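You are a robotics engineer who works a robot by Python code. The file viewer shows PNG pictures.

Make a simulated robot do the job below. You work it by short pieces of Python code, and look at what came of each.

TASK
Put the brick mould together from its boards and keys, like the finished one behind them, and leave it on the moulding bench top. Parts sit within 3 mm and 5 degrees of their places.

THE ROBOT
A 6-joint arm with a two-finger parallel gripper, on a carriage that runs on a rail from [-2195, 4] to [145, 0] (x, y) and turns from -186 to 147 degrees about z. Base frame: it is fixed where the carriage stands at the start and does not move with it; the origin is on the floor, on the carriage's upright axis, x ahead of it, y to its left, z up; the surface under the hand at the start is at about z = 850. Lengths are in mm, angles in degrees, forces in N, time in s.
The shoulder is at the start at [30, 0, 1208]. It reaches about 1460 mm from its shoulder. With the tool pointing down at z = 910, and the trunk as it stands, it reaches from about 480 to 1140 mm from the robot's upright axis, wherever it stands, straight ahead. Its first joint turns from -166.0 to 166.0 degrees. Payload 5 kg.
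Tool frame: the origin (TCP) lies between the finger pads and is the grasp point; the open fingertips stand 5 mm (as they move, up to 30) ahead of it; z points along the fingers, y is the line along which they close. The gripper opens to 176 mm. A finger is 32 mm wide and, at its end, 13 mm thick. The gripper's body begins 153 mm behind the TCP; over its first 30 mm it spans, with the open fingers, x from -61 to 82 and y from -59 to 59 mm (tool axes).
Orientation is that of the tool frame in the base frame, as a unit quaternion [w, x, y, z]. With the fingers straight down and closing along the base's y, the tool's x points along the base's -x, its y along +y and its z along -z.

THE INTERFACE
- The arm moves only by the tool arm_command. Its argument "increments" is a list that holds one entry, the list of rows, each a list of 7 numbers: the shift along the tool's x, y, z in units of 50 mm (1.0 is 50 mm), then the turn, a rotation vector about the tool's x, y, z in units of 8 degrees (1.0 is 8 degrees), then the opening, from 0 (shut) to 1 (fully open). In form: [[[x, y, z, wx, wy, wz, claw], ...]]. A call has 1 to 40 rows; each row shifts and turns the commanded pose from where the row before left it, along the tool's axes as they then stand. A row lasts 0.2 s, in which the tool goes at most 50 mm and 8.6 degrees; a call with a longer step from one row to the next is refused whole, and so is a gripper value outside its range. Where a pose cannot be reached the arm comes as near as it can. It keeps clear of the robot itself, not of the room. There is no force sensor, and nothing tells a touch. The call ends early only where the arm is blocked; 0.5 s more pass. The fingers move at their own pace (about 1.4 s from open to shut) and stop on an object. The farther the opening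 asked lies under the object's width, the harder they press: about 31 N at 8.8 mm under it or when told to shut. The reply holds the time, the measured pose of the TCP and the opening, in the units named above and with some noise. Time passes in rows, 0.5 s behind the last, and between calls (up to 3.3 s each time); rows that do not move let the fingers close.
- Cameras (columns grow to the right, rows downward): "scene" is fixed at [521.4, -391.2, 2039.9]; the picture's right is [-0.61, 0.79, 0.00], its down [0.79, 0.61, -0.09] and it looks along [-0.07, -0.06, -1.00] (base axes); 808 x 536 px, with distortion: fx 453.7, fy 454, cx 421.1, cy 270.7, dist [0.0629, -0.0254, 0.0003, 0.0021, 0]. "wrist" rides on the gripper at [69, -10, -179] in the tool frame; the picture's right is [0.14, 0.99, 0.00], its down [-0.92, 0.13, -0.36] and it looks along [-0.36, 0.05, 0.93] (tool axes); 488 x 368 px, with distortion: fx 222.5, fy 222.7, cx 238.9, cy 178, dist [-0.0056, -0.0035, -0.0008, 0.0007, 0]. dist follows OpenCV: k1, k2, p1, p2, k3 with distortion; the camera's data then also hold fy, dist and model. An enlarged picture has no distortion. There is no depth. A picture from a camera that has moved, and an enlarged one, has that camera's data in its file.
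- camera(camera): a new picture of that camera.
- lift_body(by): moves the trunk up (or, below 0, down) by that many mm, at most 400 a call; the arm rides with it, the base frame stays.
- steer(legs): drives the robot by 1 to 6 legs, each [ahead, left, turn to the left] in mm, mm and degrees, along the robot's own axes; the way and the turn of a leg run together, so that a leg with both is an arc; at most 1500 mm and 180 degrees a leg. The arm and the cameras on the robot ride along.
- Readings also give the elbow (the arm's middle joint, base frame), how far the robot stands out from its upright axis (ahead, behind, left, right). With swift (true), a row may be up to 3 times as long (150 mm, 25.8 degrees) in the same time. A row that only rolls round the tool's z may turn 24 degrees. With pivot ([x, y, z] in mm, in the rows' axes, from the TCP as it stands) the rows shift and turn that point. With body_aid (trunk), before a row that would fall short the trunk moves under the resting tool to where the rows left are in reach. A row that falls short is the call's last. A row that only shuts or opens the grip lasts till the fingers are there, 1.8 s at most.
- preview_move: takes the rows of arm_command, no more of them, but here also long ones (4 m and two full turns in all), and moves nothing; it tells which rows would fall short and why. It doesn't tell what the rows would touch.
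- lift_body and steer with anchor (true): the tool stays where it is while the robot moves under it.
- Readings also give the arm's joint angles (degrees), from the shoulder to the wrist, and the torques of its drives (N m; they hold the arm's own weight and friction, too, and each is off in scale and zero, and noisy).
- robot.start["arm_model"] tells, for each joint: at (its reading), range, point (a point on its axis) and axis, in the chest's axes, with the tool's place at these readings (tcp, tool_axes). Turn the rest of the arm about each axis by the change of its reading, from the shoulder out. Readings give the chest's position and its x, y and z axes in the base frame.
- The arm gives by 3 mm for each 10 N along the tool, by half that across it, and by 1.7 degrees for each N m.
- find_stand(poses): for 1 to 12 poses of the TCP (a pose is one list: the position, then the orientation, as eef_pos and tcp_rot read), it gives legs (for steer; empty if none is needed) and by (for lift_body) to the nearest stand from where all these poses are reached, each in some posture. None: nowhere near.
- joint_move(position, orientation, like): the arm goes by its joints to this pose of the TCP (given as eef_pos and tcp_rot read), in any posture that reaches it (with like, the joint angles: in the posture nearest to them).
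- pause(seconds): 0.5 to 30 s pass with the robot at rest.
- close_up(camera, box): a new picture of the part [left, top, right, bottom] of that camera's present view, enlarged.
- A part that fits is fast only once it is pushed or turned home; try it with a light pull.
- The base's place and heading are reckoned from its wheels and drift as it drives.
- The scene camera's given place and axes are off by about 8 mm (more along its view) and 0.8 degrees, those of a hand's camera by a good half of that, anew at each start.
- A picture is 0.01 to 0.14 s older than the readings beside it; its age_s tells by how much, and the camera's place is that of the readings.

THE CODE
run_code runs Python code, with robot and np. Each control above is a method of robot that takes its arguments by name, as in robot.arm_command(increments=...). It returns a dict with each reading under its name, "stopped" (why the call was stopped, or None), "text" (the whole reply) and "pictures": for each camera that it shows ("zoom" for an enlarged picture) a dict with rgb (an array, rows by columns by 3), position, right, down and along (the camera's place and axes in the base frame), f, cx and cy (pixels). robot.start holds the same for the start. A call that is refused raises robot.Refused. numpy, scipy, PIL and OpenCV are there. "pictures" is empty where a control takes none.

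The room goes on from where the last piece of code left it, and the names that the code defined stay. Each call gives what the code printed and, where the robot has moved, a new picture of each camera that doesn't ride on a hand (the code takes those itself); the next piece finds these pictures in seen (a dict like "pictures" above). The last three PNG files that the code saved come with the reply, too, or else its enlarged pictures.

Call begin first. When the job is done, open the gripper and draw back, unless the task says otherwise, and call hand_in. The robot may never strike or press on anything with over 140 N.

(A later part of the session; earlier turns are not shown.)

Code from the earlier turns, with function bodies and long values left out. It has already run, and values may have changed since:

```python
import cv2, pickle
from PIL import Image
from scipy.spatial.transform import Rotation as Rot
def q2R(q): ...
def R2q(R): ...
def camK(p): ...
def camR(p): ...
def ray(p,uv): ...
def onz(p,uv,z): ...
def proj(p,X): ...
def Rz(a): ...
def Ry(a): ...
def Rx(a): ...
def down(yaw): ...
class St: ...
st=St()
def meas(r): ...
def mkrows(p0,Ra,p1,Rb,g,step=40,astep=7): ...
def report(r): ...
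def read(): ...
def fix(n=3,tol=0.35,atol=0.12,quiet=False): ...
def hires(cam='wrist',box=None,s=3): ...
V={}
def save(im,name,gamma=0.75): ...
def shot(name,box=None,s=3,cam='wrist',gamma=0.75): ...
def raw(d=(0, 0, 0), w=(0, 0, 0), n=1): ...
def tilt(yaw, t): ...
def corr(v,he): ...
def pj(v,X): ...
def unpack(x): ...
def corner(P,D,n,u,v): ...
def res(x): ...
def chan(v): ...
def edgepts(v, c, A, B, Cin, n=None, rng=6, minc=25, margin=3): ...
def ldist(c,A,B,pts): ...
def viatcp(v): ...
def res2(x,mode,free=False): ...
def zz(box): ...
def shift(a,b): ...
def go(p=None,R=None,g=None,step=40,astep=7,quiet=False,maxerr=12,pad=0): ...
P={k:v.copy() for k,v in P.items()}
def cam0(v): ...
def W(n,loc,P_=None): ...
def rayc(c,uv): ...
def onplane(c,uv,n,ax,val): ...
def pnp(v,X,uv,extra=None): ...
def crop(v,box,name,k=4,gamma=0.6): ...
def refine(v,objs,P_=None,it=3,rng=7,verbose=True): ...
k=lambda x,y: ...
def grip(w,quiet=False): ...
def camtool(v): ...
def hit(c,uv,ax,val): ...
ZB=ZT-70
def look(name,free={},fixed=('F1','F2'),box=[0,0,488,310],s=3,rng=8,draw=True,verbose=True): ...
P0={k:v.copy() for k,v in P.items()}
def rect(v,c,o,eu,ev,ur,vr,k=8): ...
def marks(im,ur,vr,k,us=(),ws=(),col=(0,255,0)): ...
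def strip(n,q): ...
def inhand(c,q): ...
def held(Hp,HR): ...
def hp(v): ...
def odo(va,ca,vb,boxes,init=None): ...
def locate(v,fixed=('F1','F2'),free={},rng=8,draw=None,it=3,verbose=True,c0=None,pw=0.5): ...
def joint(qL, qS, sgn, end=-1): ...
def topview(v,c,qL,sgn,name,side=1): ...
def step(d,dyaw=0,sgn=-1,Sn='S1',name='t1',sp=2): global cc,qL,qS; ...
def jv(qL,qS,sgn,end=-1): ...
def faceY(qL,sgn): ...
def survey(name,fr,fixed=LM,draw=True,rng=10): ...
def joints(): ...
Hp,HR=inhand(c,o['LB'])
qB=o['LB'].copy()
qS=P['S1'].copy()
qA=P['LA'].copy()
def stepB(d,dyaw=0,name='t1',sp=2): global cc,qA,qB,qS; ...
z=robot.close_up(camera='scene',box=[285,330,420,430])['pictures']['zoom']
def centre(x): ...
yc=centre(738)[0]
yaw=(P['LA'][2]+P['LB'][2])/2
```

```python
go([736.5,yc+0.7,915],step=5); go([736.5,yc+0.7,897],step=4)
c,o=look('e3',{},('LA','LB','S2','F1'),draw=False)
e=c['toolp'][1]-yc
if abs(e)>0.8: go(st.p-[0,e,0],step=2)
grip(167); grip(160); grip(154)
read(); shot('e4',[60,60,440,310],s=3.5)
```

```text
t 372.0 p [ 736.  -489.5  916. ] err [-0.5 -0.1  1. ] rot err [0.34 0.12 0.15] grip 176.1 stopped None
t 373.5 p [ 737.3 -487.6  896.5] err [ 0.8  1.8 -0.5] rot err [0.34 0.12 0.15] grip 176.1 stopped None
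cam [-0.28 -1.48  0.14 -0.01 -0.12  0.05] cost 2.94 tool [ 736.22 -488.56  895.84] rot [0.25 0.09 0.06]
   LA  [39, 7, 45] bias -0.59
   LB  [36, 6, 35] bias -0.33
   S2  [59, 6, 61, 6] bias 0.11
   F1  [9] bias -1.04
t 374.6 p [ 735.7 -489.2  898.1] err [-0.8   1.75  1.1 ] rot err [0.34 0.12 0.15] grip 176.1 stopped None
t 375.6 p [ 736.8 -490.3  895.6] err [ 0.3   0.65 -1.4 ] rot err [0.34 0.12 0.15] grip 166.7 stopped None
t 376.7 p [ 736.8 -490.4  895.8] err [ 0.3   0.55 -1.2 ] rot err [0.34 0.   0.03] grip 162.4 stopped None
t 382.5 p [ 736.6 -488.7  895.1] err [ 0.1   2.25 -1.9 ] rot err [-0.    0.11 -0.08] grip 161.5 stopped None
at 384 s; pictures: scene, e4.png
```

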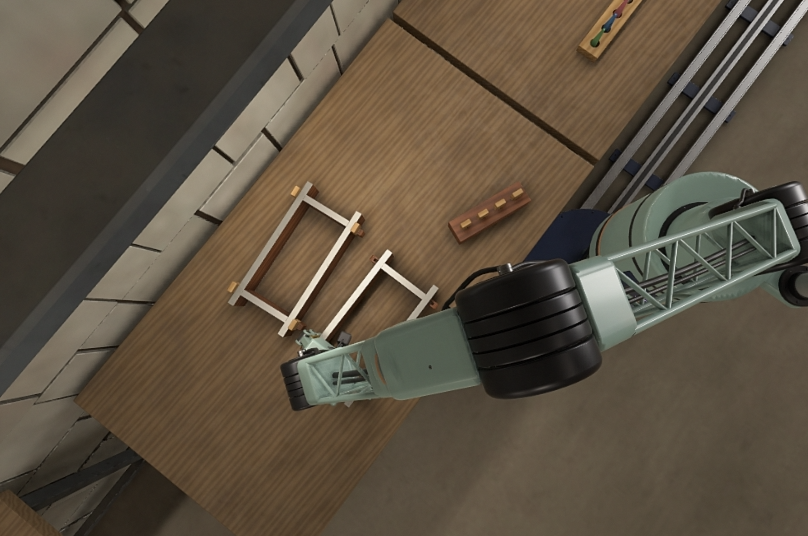

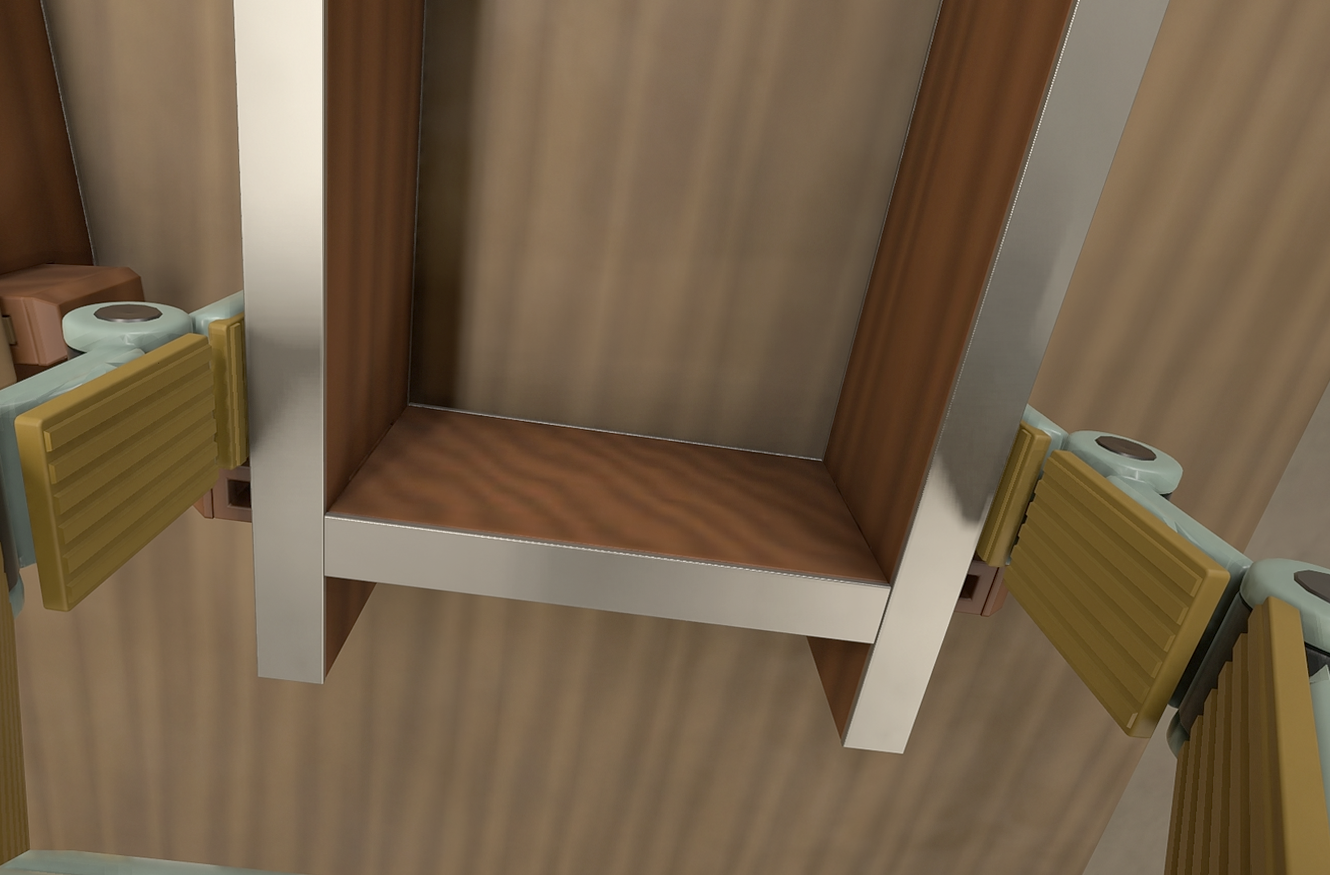

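```python
grip(164); grip(176); go(st.p+[0,0,45],step=6); go(st.p+[0,0,25],step=15)
go([523,-490.9,965],step=20); go([523,-490.9,940],step=6)
c,o=look('e5',{'LA':P['LA'],'LB':P['LB'],'S1':P['S1']},('F1',),draw=False); 
yc=np.mean([o[n][1]+(523-o[n][0])*np.tan(np.radians(o[n][2])) for n in('LA','LB')]); e=c['toolp'][1]-yc; print(yc,e)
go([524,st.p[1]-e,897],step=5)
c,o=look('e6',o,('F1',),draw=False); yc=np.mean([o[n][1]+(523-o[n][0])*np.tan(np.radians(o[n][2])) for n in('LA','LB')]); e=c['toolp'][1]-yc; print(yc,e,c['toolp'][0]-o['S1'][0])
if abs(e)>0.8: go(st.p-[0,e,0],step=2)
grip(167); grip(160); grip(154); shot('e7',[60,20,440,270],s=3.5)
grip(164); grip(176); go(st.p+[0,0,45],step=6); go([610,-490,1090],step=25)
c=survey('e8',['LA','S1','S2','LB']); joints(); print(centre(490),centre(770))
```

```text
t 388.7 p [ 736.5 -489.9  896. ] err [ 0.    1.05 -1.  ] rot err [ 0.23  0.11 -0.08] grip 164.5 stopped None
t 389.7 p [ 736.5 -489.9  896. ] err [ 0.    1.05 -1.  ] rot err [ 0.23  0.11 -0.08] grip 175.9 stopped None
t 391.8 p [ 737.7 -491.2  939.9] err [ 1.2  -0.25 -2.1 ] rot err [ 0.23  0.11 -0.08] grip 175.9 stopped None
t 392.7 p [ 738.8 -491.6  966.7] err [ 2.3  -0.65 -0.3 ] rot err [ 0.23  0.11 -0.08] grip 175.9 stopped None
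t 395.3 p [ 525.9 -490.7  963.4] err [ 2.9  0.2 -1.6] rot err [ 0.23 -0.11 -0.19] grip 175.9 stopped None
t 396.6 p [ 524.7 -488.4  939.4] err [ 1.7  2.5 -0.6] rot err [ 0.11  0.23 -0.08] grip 175.9 stopped None
cam [ 0.27 -0.03  0.1   0.02  0.01  0.01] cost 0.74 tool [ 524.5  -488.32  939.68] rot [ 0.12  0.14 -0.09]
   F1  [40, 46] bias 0.2
   LA [ 630.77 -561.5    -0.01] [67, 65, 7] bias -0.21
   LB [ 631.35 -415.36   -0.01] [48, 53, 6] bias -0.06
   S1 [ 490.96 -488.35   89.98] [54, 55, 5] bias 0.17
-488.4178867148514 0.09873374632559262
t 399.2 p [ 524.8 -489.6  895.4] err [ 0.8  1.4 -1.6] rot err [ 0.11  0.23 -0.08] grip 175.9 stopped None
cam [ 0.    0.1  -0.27  0.03 -0.04 -0.01] cost 1.05 tool [ 524.72 -489.85  895.85] rot [ 0.07  0.14 -0.08]
   LA [ 630.46 -562.98    0.01] [59, 59, 9] bias -0.31
   LB [ 631.   -417.19    0.01] [39, 44, 8] bias -0.31
   S1 [ 490.5  -489.91   90.03] [62, 70, 8] bias 0.07
-490.09679619833616 0.24840738814640417 34.21512304071962
t 400.8 p [ 524.8 -489.7  895.6] err [ 0.8  1.3 -1.4] rot err [ 0.11  0.11 -0.08] grip 167.0 stopped None
t 401.9 p [ 524.8 -489.8  895.6] err [ 0.8  1.2 -1.4] rot err [ 0.11  0.11 -0.19] grip 161.4 stopped None
t 407.8 p [ 524.9 -489.5  894.8] err [ 0.9  1.5 -2.2] rot err [ 0.   -0.11 -0.31] grip 161.4 stopped None
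t 411.0 p [ 524.8 -488.7  896.9] err [ 0.8  2.3 -0.1] rot err [-0.    0.11 -0.19] grip 164.3 stopped None
t 412.1 p [ 524.8 -488.6  896.9] err [ 0.8  2.4 -0.1] rot err [-0.    0.11 -0.19] grip 176.1 stopped None
t 414.2 p [ 525.2 -489.5  939.3] err [ 1.2  1.5 -2.7] rot err [ 0.    0.   -0.19] grip 176.1 stopped None
t 416.0 p [ 610.8 -489.1 1089.3] err [ 0.8  0.9 -0.7] rot err [-0.11  0.23 -0.19] grip 176.1 stopped None
cam [ 0.14 -0.36  1.26  0.07  0.06  0.08] cost 1.34 tool [ 610.57 -488.46 1087.52] rot [ 0.08  0.19 -0.24]
   F1  [49, 6, 48] bias 0.03
   F2  [36, 46] bias 0.22
   SFa  [12] bias 0.77
   SFb  [9, 5] bias 0.12
   LA [ 630.19 -562.43   -0.09] [80, 6, 73, 6] bias -0.18
   S1 [ 490.27 -490.66   89.94] [35, 36] bias 0.02
   S2 [ 770.63 -490.63   89.98] [26, 26] bias 0.26
   LB [ 630.91 -417.06   -0.09] [73, 6, 80, 6] bias 0.1
LA S1 side 0.42  tip-to-face -40.96  angle 0.04
LA S2 side 0.05  tip-to-face -40.47  angle 0.07
LB S1 side -0.19  tip-to-face -38.68  angle 0.03
LB S2 side -0.69  tip-to-face -39.15  angle 0.07
(np.float64(-489.51550750564013), np.float64(145.36505603690995)) (np.float64(-489.9658951239869), np.float64(145.37899761684866))
at 416 s; pictures: scene, e7.png, e8.png
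```

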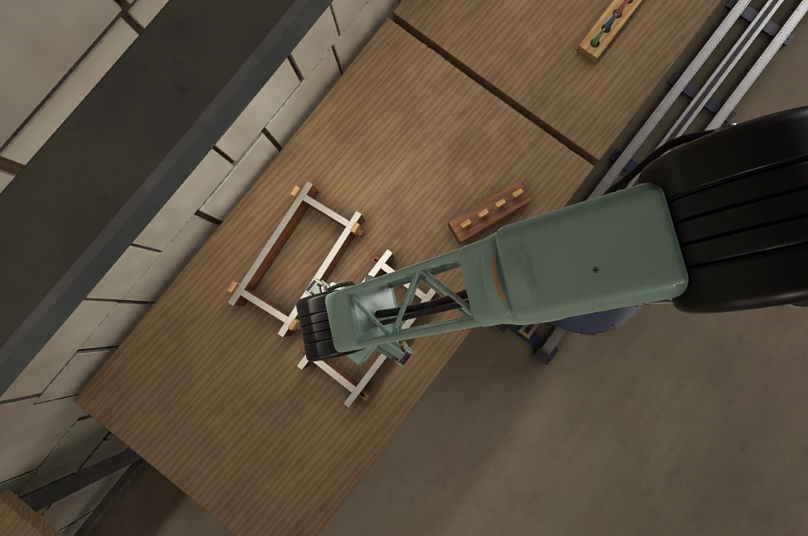

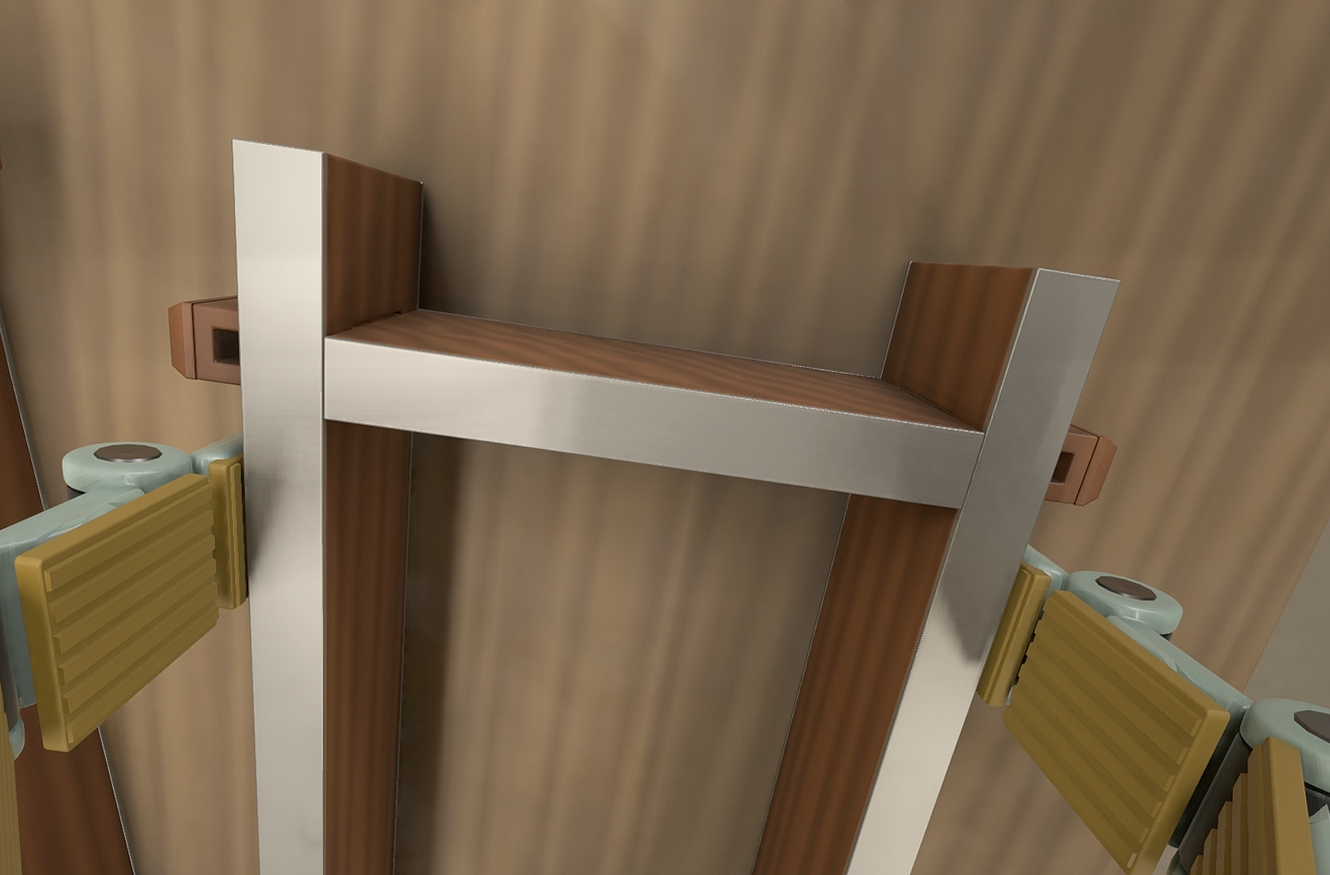

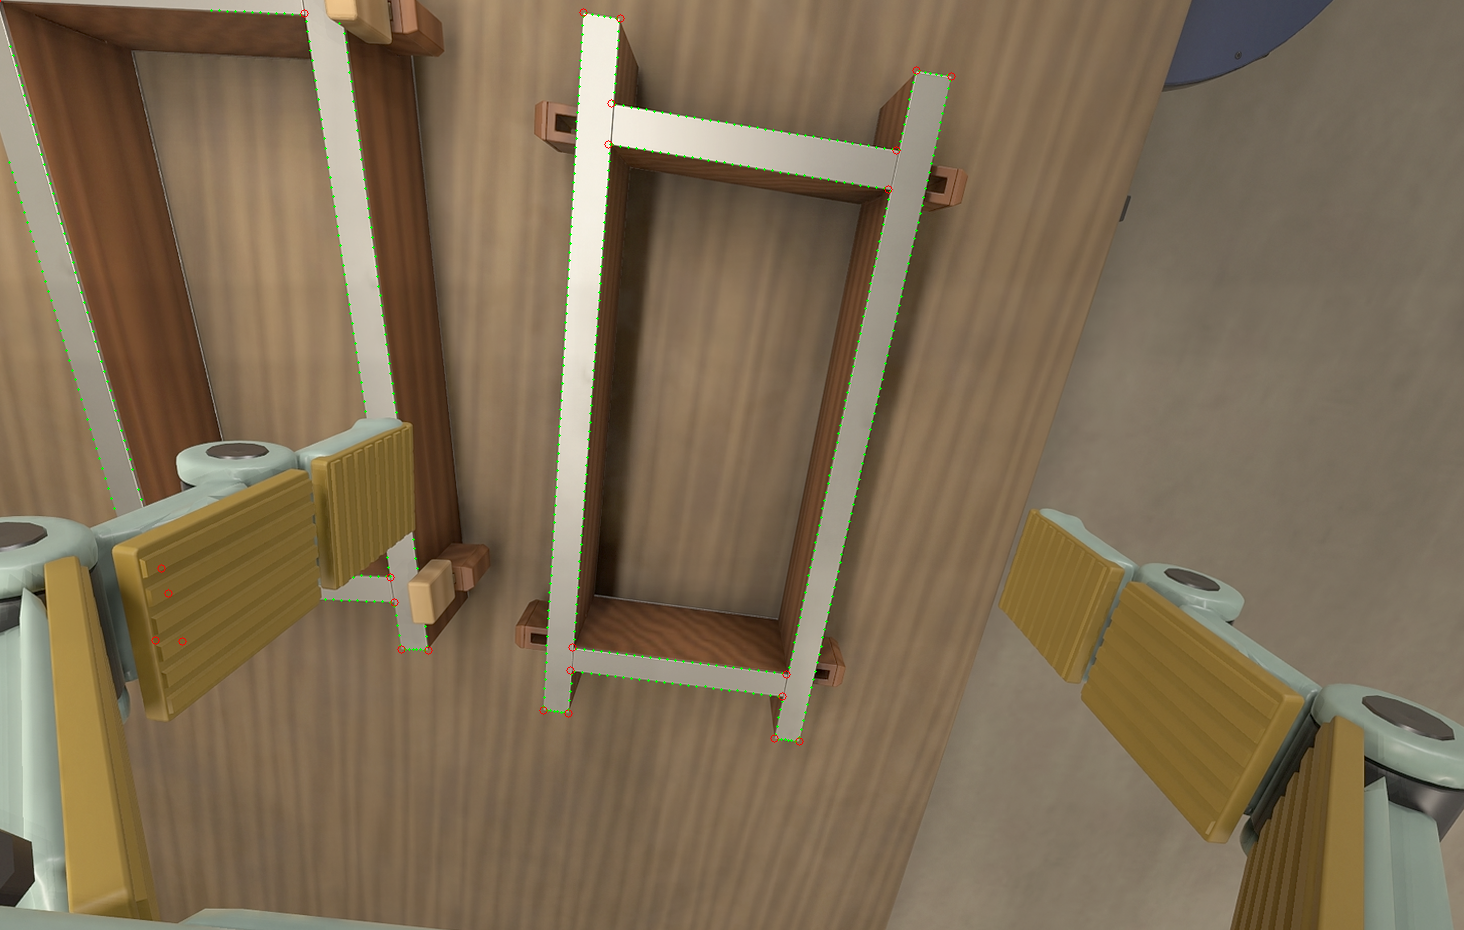

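```python
for n in('S1','S2'): P[n][1]=centre(P[n][0])[0]
go([400,-400,1060],down(-70)); go([370,-350,1010],down(-125),step=20); read(); read(); shot('k3',[90,130,330,290],s=6)
c10=locate(V['v10'],(),{'LA':P0['LA'],'LB':P0['LB']},verbose=False)[0] if False else cam0(V['v10']); ck2=cam0(V['k2'])
def tri(*ob):
    A=np.zeros((3,3)); b=np.zeros(3)
    for c,uv in ob:
        r=rayc(c,uv)[0]; M=np.eye(3)-np.outer(r,r); A+=M; b+=M@c['position']
    return np.linalg.solve(A,b)
for a,b in[((784,462),(484,226)),((889,5),(1414,365)),((888,480),(475,409)),((862,430),(591,458)),((889,330),(814,489)),((922,211),(1032,520))]: print(tri((c10,a),(ck2,b)))
print(hit(ck2,[(512,91),(1356,220)],2,ZB))
crop(V['k2'],[940,360,1120,560],'c1',5)
```

```text
t 419.1 p [ 402.2 -399.  1060.2] err [2.2 1.  0.2] rot err [-0.13 -0.19  0.11] grip 176.1 stopped None
t 421.2 p [ 369.7 -348.9 1010.8] err [-0.3  1.1  0.8] rot err [ 0.11 -0.2  -0.08] grip 176.1 stopped None
[ 298.   -490.66  900.6 ]
[ 104.74 -411.47  900.4 ]
[ 320.31 -435.89  900.16]
[ 280.56 -452.28  935.74]
[ 235.34 -434.34  936.56]
[ 189.24 -414.84  936.07]
[[ 298.08 -490.58  852.2 ]
 [ 105.27 -412.42  852.2 ]]
at 422 s; pictures: scene, k3.png, c1.png
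```

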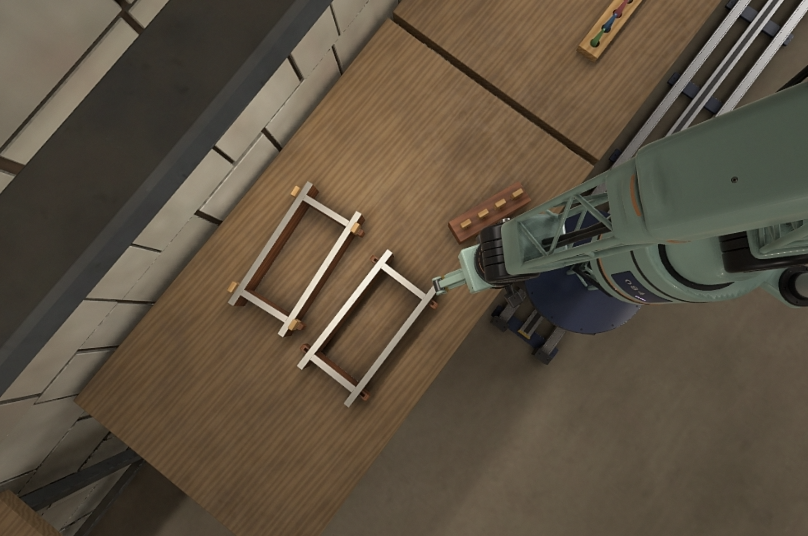

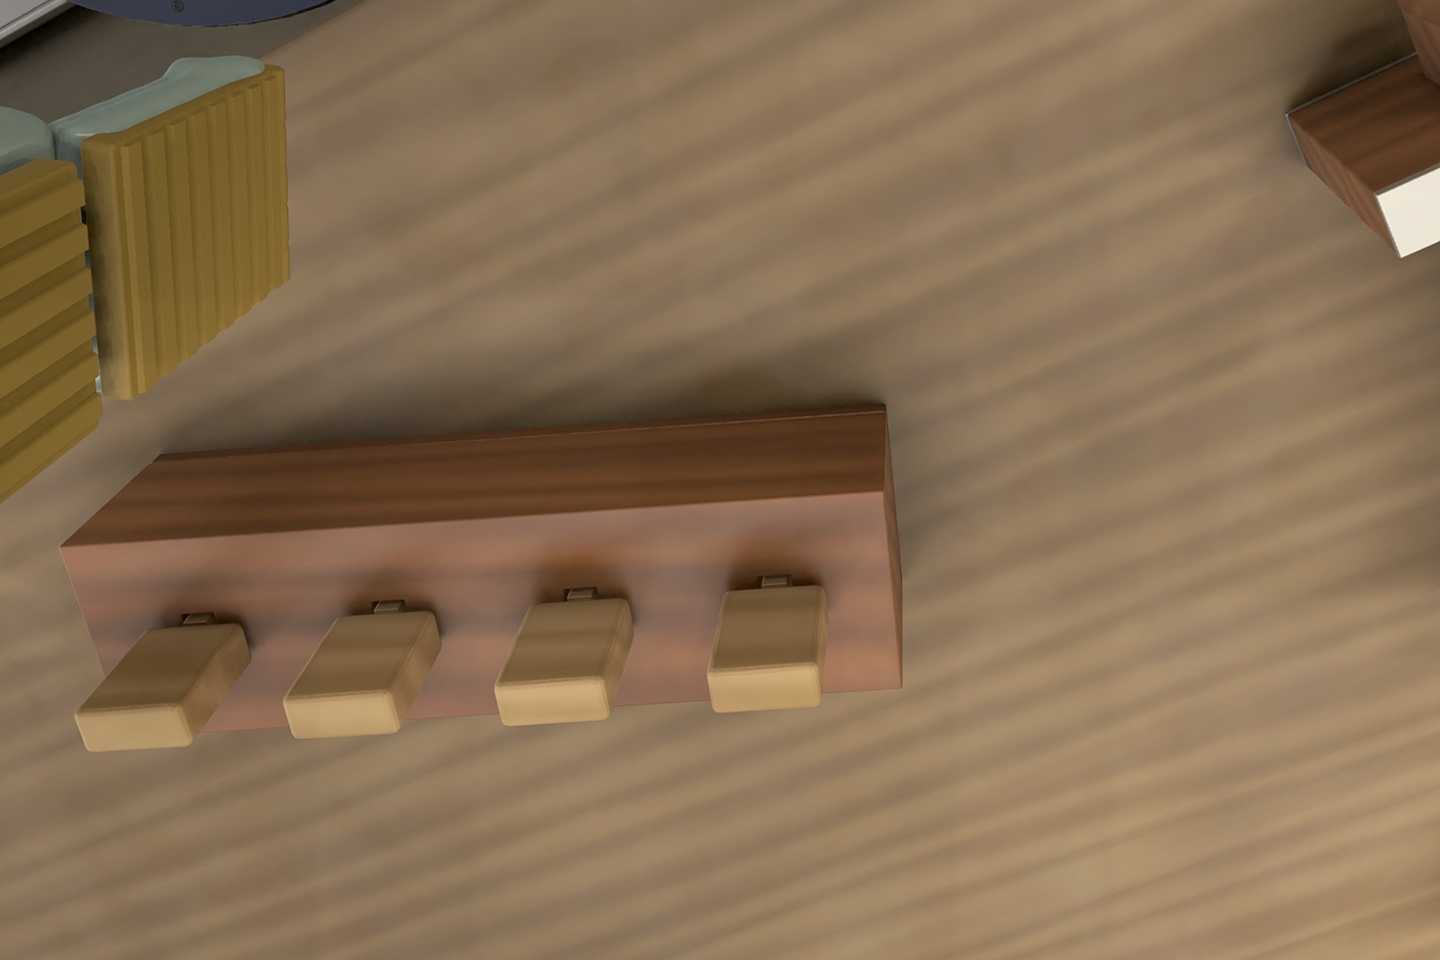

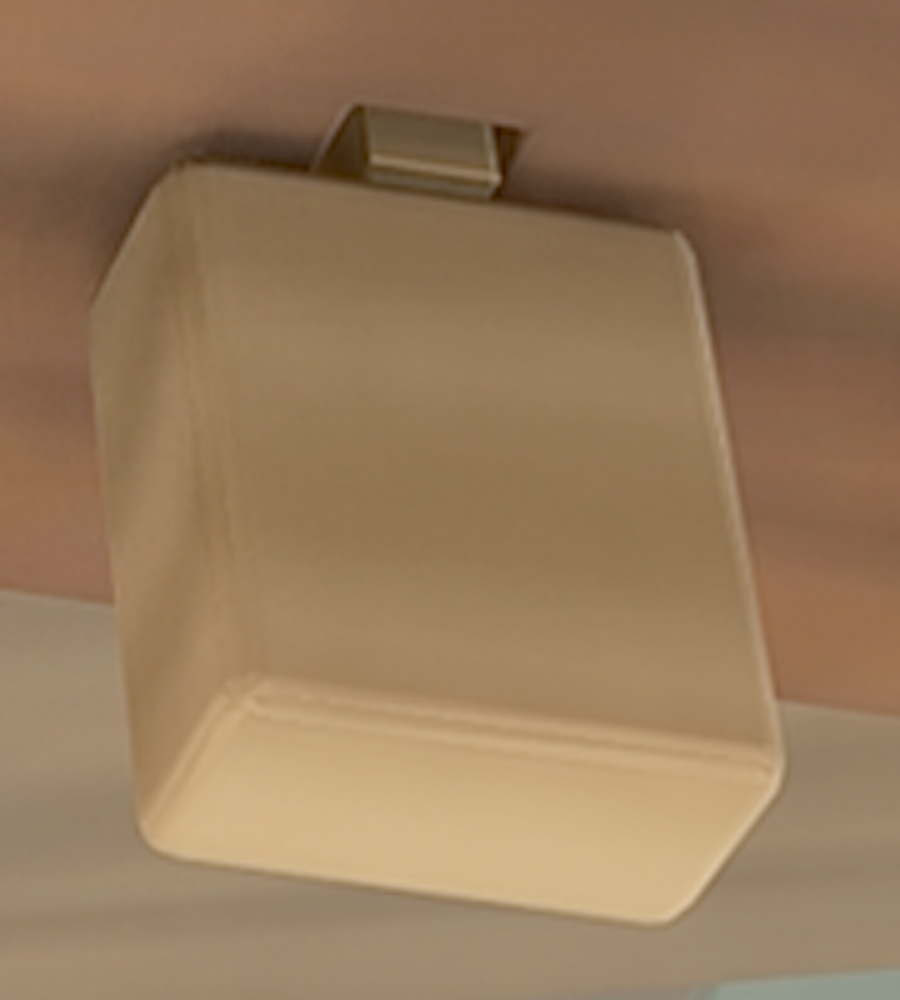

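```python
KP=[np.array([280.6,-452.6]),np.array([235.0,-433.9]),np.array([189.3,-415.2]),np.array([143.6,-396.5])]; KY=-22.25; KZ=936.2
grip(37)
go([400,-420,1060],down(-60)); go([330,-460,1060],down(10)); go([*KP[0],1040],down(KY+90)); go([*KP[0],975],step=10)
def toolview(v,ztool,name=None,xr=(-25,25),yr=(-35,35),k=12,xs=(),ys=()):
    # plane z=ztool of the tool frame; right = tool y, up = tool x
    im=marks(rect(v,camtool(v),[0,0,ztool],[0,1,0],[1,0,0],yr,xr,k),yr,xr,k,ys,xs)
    if name: Image.fromarray(im).save(name+'.png')
    return im
def keyview(name='t1'):
    p,R=read(); V['cur']=hires('wrist',[164,90,326,210],6); report(st.last)
    return toolview(V['cur'],p[2]-KZ,name,xs=(-6,6),ys=(-14,14))
_=keyview(); save(V['cur'],'cur')
```

```text
t 424.2 p [ 369.8 -348.1 1010.9] err [-0.2  1.9  0.9] rot err [ 0.26 -0.25  0.18] grip 36.2 stopped None
t 426.6 p [ 401.1 -419.4 1059.2] err [ 1.1  0.6 -0.8] rot err [ 0.2  -0.11 -0.  ] grip 36.2 stopped None
t 429.2 p [ 329.1 -458.3 1058.7] err [-0.9  1.7 -1.3] rot err [0.11 0.01 0.1 ] grip 36.2 stopped None
t 431.5 p [ 280.2 -450.5 1040.4] err [-0.4  2.1  0.4] rot err [0.03 0.16 0.08] grip 36.2 stopped None
t 433.2 p [ 281.4 -450.8  974.7] err [ 0.8  1.8 -0.3] rot err [ 0.03  0.16 -0.18] grip 36.2 stopped None
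t 433.7 p [ 281.4 -450.6  975. ] err [0.8 2.  0. ] rot err [-0.06  0.1  -0.18] grip 36.2 stopped None
at 434 s; pictures: scene, t1.png, cur.png
```

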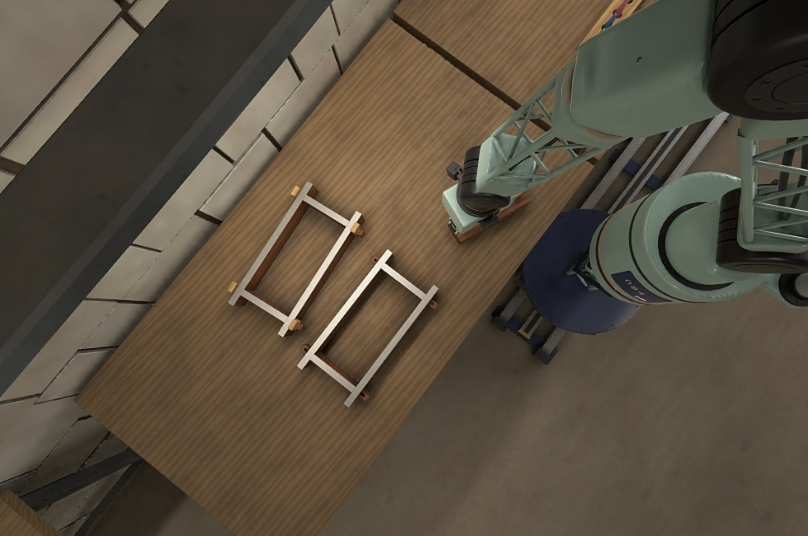

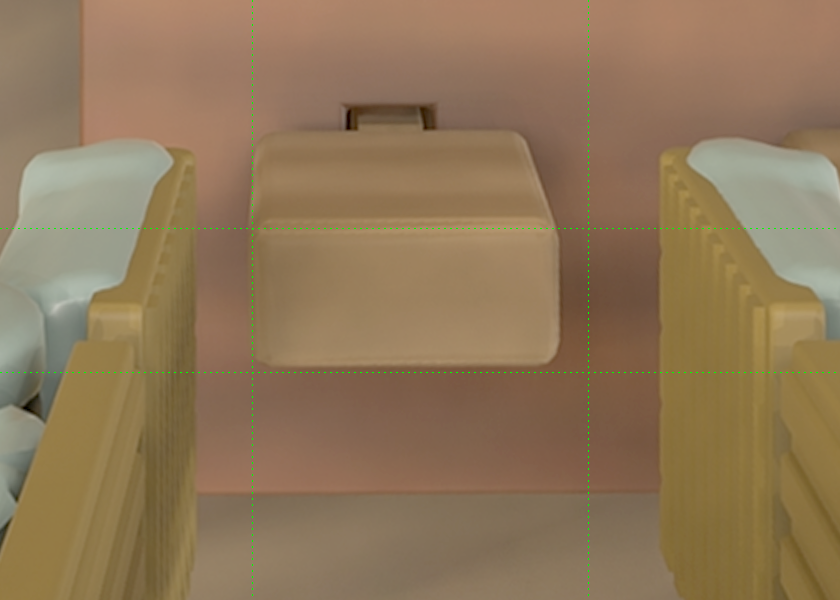

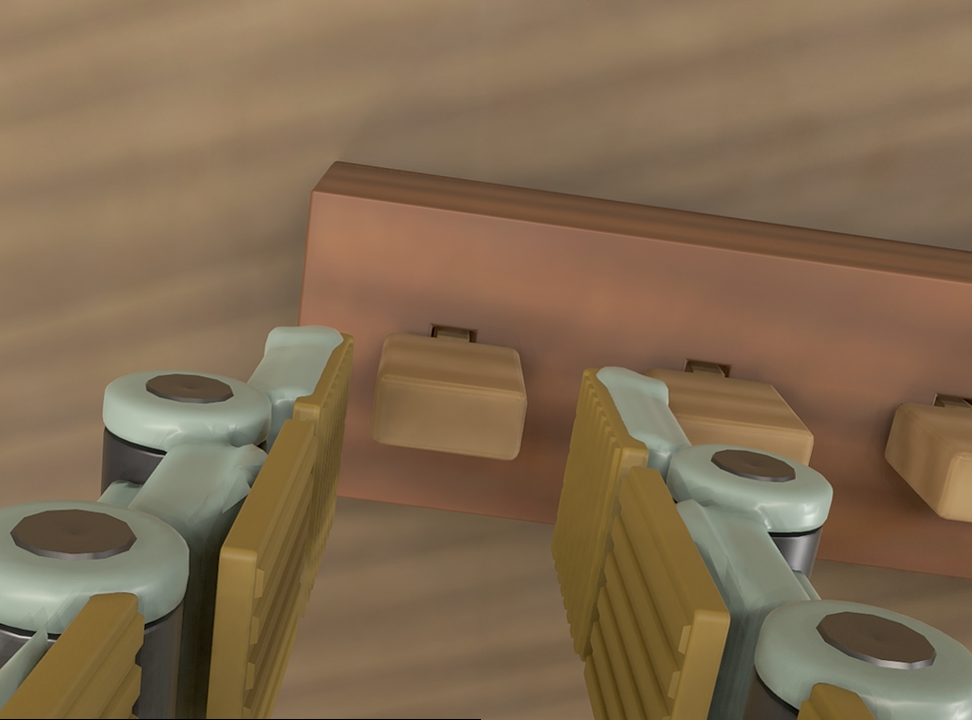

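```python
go(st.p+st.R@[0.5,-1.25,0]+[0,0,-17],step=6); go([st.p[0],st.p[1],944.5],step=4)
a=keyview(None); save(V['cur'],'cur'); Image.fromarray(a).save('t1.png')
```

```text
t 434.8 p [ 280.8 -453.2  957.6] err [-0.77  0.34 -0.4 ] rot err [-0.06  0.1  -0.18] grip 36.2 stopped None
t 436.1 p [ 282.2 -454.4  942.4] err [ 0.63 -0.86 -2.1 ] rot err [-0.06  0.1  -0.18] grip 36.2 stopped None
t 436.6 p [ 282.1 -454.2  942.6] err [ 0.53 -0.66 -1.9 ] rot err [-0.06  0.1  -0.18] grip 36.2 stopped None
at 437 s; pictures: scene, cur.png, t1.png
```

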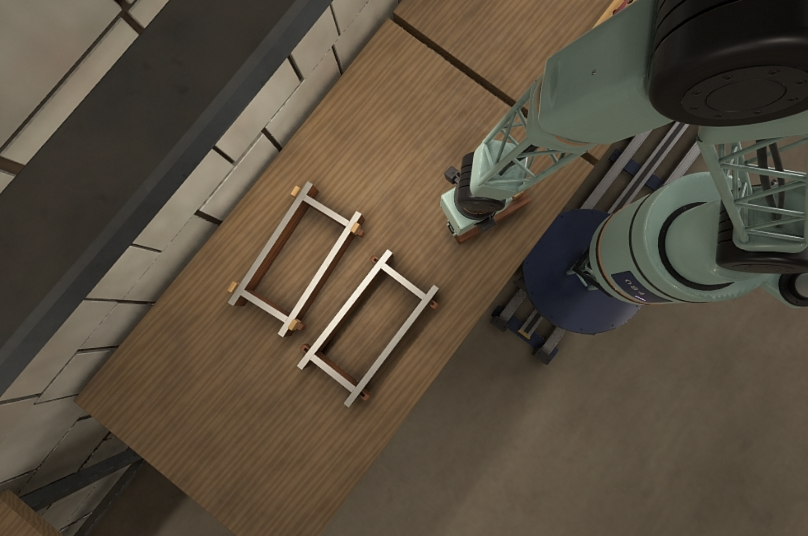

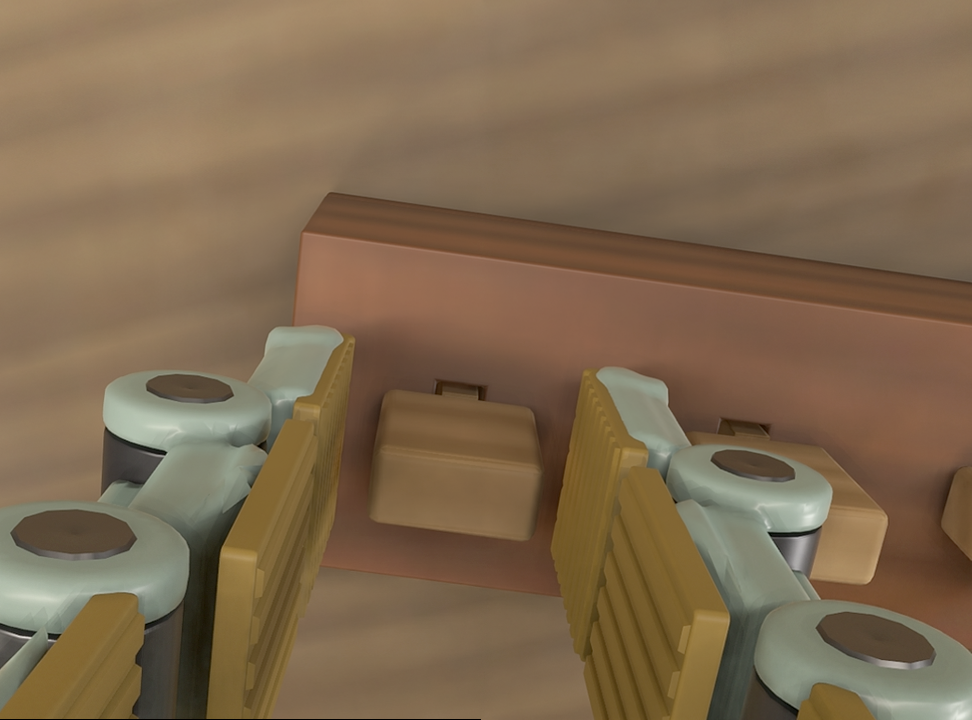

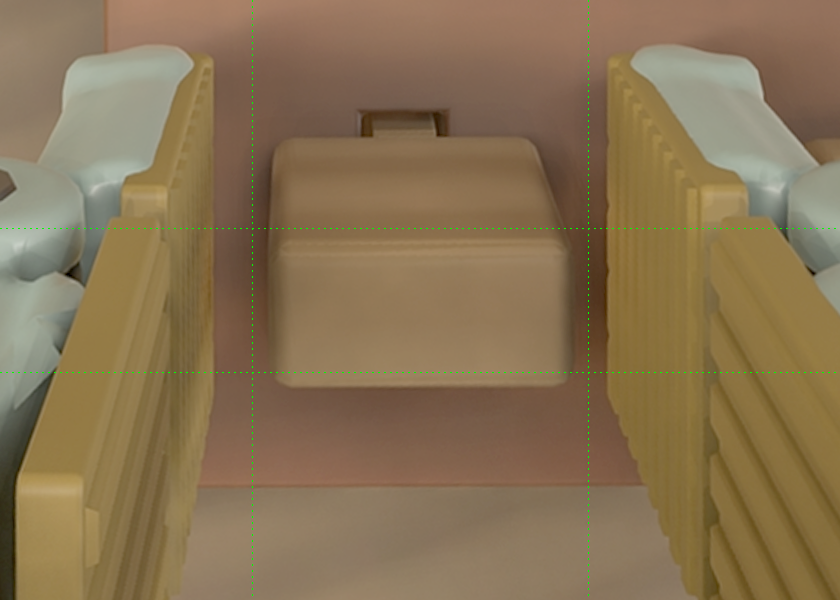

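```python
grip(12); a=keyview(None); V['kg']=V['cur']; zg=meas(st.last)[0][2]
go(st.p+[0,0,10],step=2.5); go(st.p+[0,0,45],step=6); go(st.p+[0,0,30],step=15)
read(); V['kh']=hires('wrist',[204,120,285,181],6); save(cv2.resize(V['kh']['rgb'],None,fx=2,fy=2,interpolation=cv2.INTER_CUBIC),'cur')
v=hires('wrist',[164,90,326,210],6); V['kh2']=v
# the key's front face, seen square on
im=marks(rect(v,camtool(v),[5.2,0,0],[0,1,0],[0,0,-1],(-25,25),(-95,0),8),(-25,25),(-95,0),8,(-3,3),(-10,-40,-85))
Image.fromarray(im).save('t1.png')
```

```text
t 437.8 p [ 282.1 -454.2  942.6] err [ 0.53 -0.66 -1.9 ] rot err [-0.06  0.1  -0.18] grip 26.0 stopped None
t 438.3 p [ 282.1 -454.2  942.6] err [ 0.53 -0.66 -1.9 ] rot err [-0.06  0.1  -0.18] grip 26.0 stopped None
t 439.4 p [ 282.1 -451.8  953.4] err [ 0.53  1.74 -1.1 ] rot err [-0.06  0.1  -0.18] grip 26.0 stopped None
t 441.4 p [ 281.9 -452.8  998.3] err [ 0.33  0.74 -1.2 ] rot err [-0.06  0.1  -0.18] grip 26.0 stopped None
t 442.2 p [ 281.  -454.7 1027.2] err [-0.57 -1.16 -2.3 ] rot err [ 0.03  0.16 -0.18] grip 26.0 stopped None
at 443 s; pictures: scene, cur.png, t1.png
```

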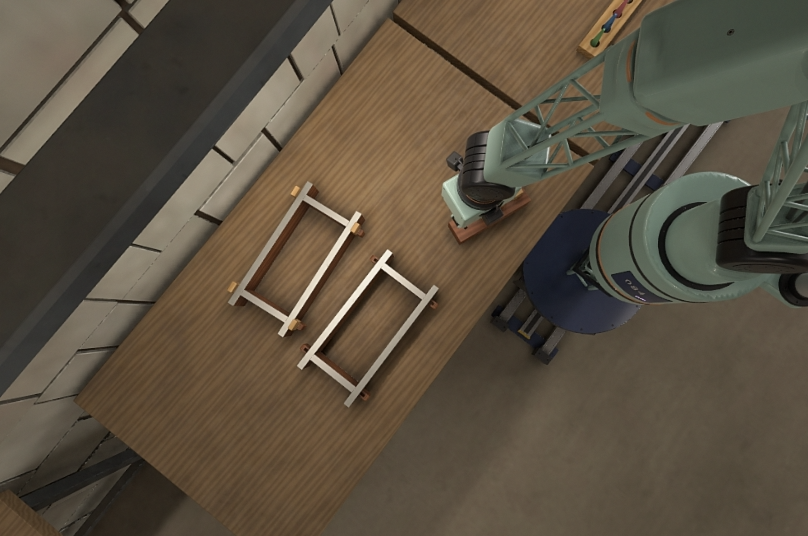

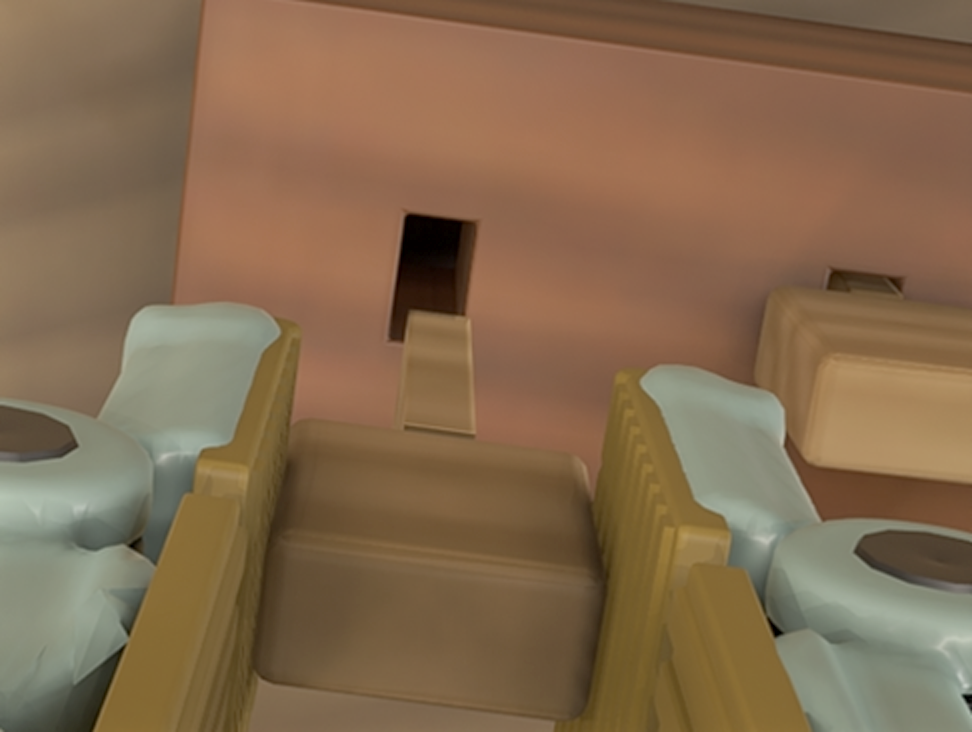

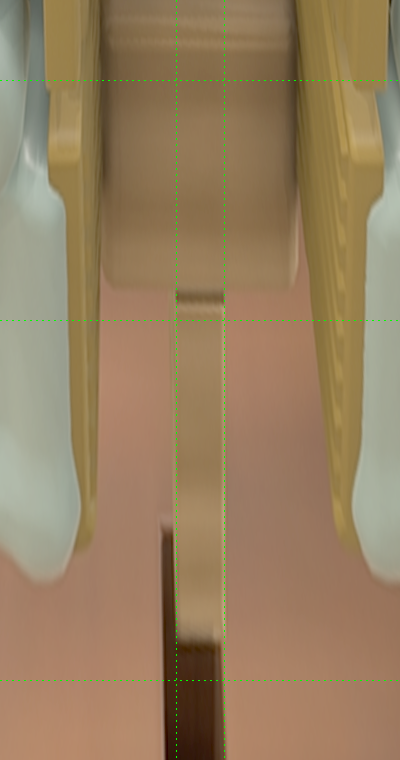

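```python
def hole(Sn,end): return W(Sn,[end*87.5,0,-17.3])[0]
H=hole('S2',-1); print(H); zt=zg-KZ+77.5
go([400,-500,1045],down(80),step=25); go([H[0],H[1]-3.5,1045],down(89.95),step=25); go([H[0],H[1]-3.5,1012],step=8)
def slotview(Sn,end,name='t1',fixed=None,verbose=True):
    global cs
    read(); v=hires('wrist',[0,0,488,310],3); V['cur']=v
    Ln='LA' if end<0 else 'LB'
    cs,_=locate(v,fixed or ('LA','LB','S1','S2'),verbose=False)
    z=hires('wrist',[204,120,285,181],6); V['zz']=z
    c=dict(cs); c.update(f=z['f'],cx=z['cx'],cy=z['cy'])
    R=Rz(P[Sn][2]); out=R[:,0]*end; right=np.cross(out,[0,0,1])
    H=hole(Sn,end); ur=(-16,16); vr=(-16,22)
    tip=cs['toolp']+cs['toolR']@ktip
    d=tip-H; a=np.degrees(Rot.from_matrix(cs['toolR']@np.array([out,right,[0,0,-1]])).as_rotvec())
    if verbose: print('cmd',st.p,'tool',cs['toolp'],'tip: right %.2f out %.2f up %.2f'%(d@right,d@out,d[2]),'rot',a,'tq',st.last['joint torques'][1],st.last['joint torques'][3])
    im=marks(rect(z,c,H,right,out,ur,vr,20),ur,vr,20,(-3.45,3.45),(6.8,))
    if name: Image.fromarray(im).save(name+'.png')
    cs['d']=np.array([d@right,d@out,d[2]]); cs['rightv']=right; cs['outv']=out
    return im
ktip=np.array([-1.2,0,zt])
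_=slotview('S2',-1); save(V['cur'],'cur')
```

```text
[ 770.6  -577.47  904.9 ]
t 444.3 p [ 400.2 -500.7 1046. ] err [ 0.2 -0.7  1. ] rot err [ 0.19  0.31 -0.14] grip 26.0 stopped None
t 447.9 p [ 772.4 -584.2 1044.2] err [ 1.8  -3.23 -0.8 ] rot err [ 0.41  0.57 -0.11] grip 26.0 stopped None
t 449.3 p [ 770.4 -580.6 1012.6] err [-0.2   0.37  0.6 ] rot err [ 0.24 -0.41 -0.11] grip 26.0 stopped None
cmd [ 770.6  -580.97 1012.  ] tool [ 769.84 -581.19 1010.8 ] tip: right 0.26 out 2.30 up 22.00 rot [ 0.15 -0.34 -0.12] tq -82.53 -22.11
at 450 s; pictures: scene, t1.png, cur.png
```

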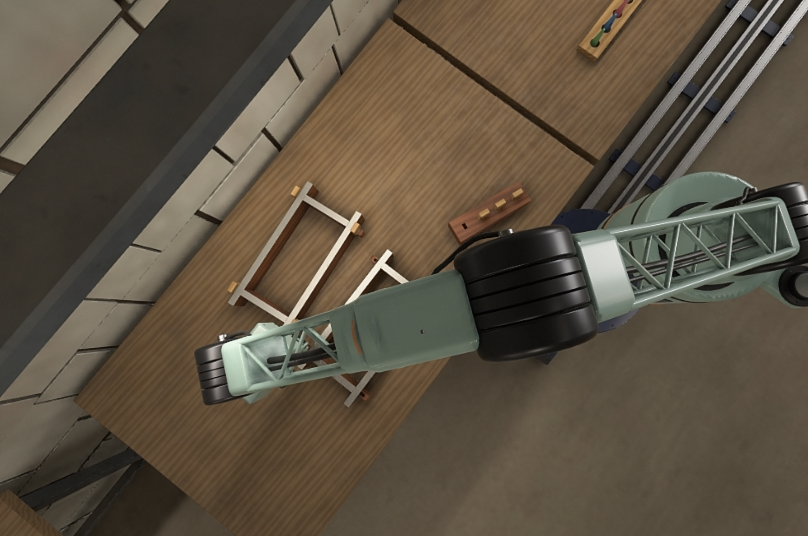

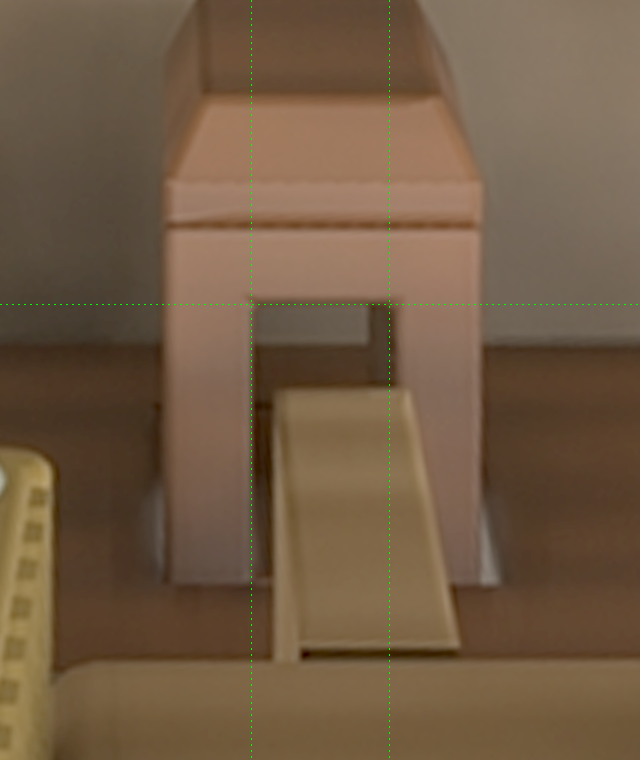

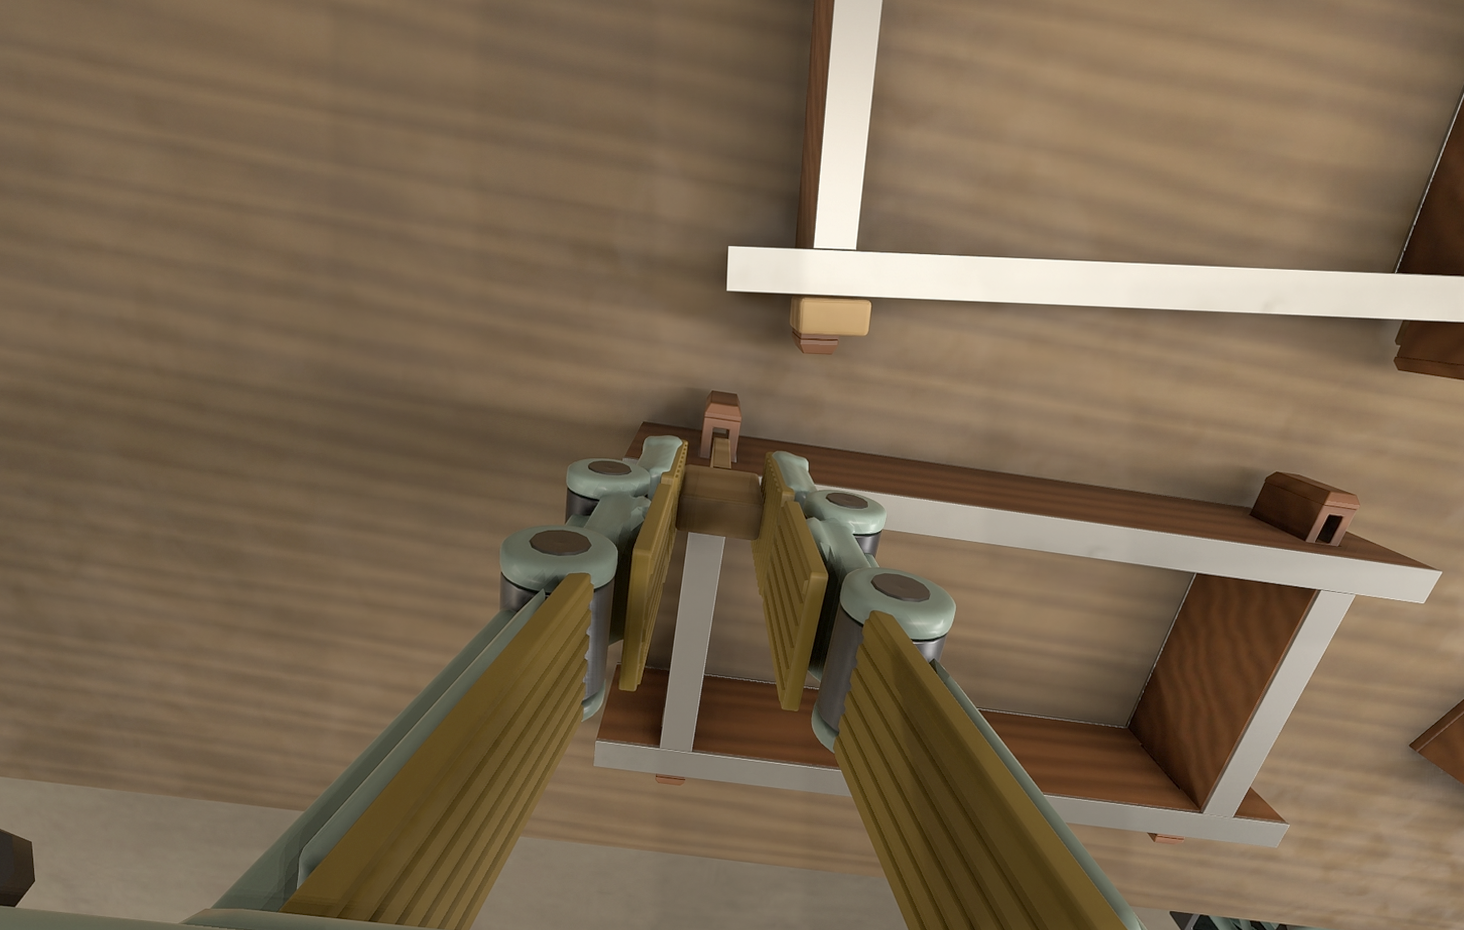

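```python
def kmove(right=0,out=0,up=0,rot=None,sp=3):
    R=st.R if rot is None else Rot.from_rotvec(np.radians(rot)).as_matrix()@st.R
    d=cs['rightv']*right+cs['outv']*out+[0,0,up]
    go(st.p+d-(R-st.R)@ktip,R,step=sp,quiet=True)
kmove(0,-0.8,-12,rot=[-0.15,0.3,0.1]); a=slotview('S2',-1,None)
d=cs['d']; kmove(0.25-d[0],0.2-d[1],-(d[2]-5)); b=slotview('S2',-1,None)
Image.fromarray(np.hstack([a,b])).save('t1.png')
```

```text
cmd [ 771.04 -579.95 1000.  ] tool [ 771.45 -580.23  997.98] tip: right -0.77 out 1.80 up 9.18 rot [-0.16  0.06 -0.12] tq -83.14 -22.11
cmd [ 770.02 -578.35  995.83] tool [ 771.13 -578.64  993.14] tip: right 0.03 out -0.10 up 4.35 rot [ 0.05  0.39 -0.12] tq -85.1 -21.0
at 453 s; pictures: scene, t1.png
```

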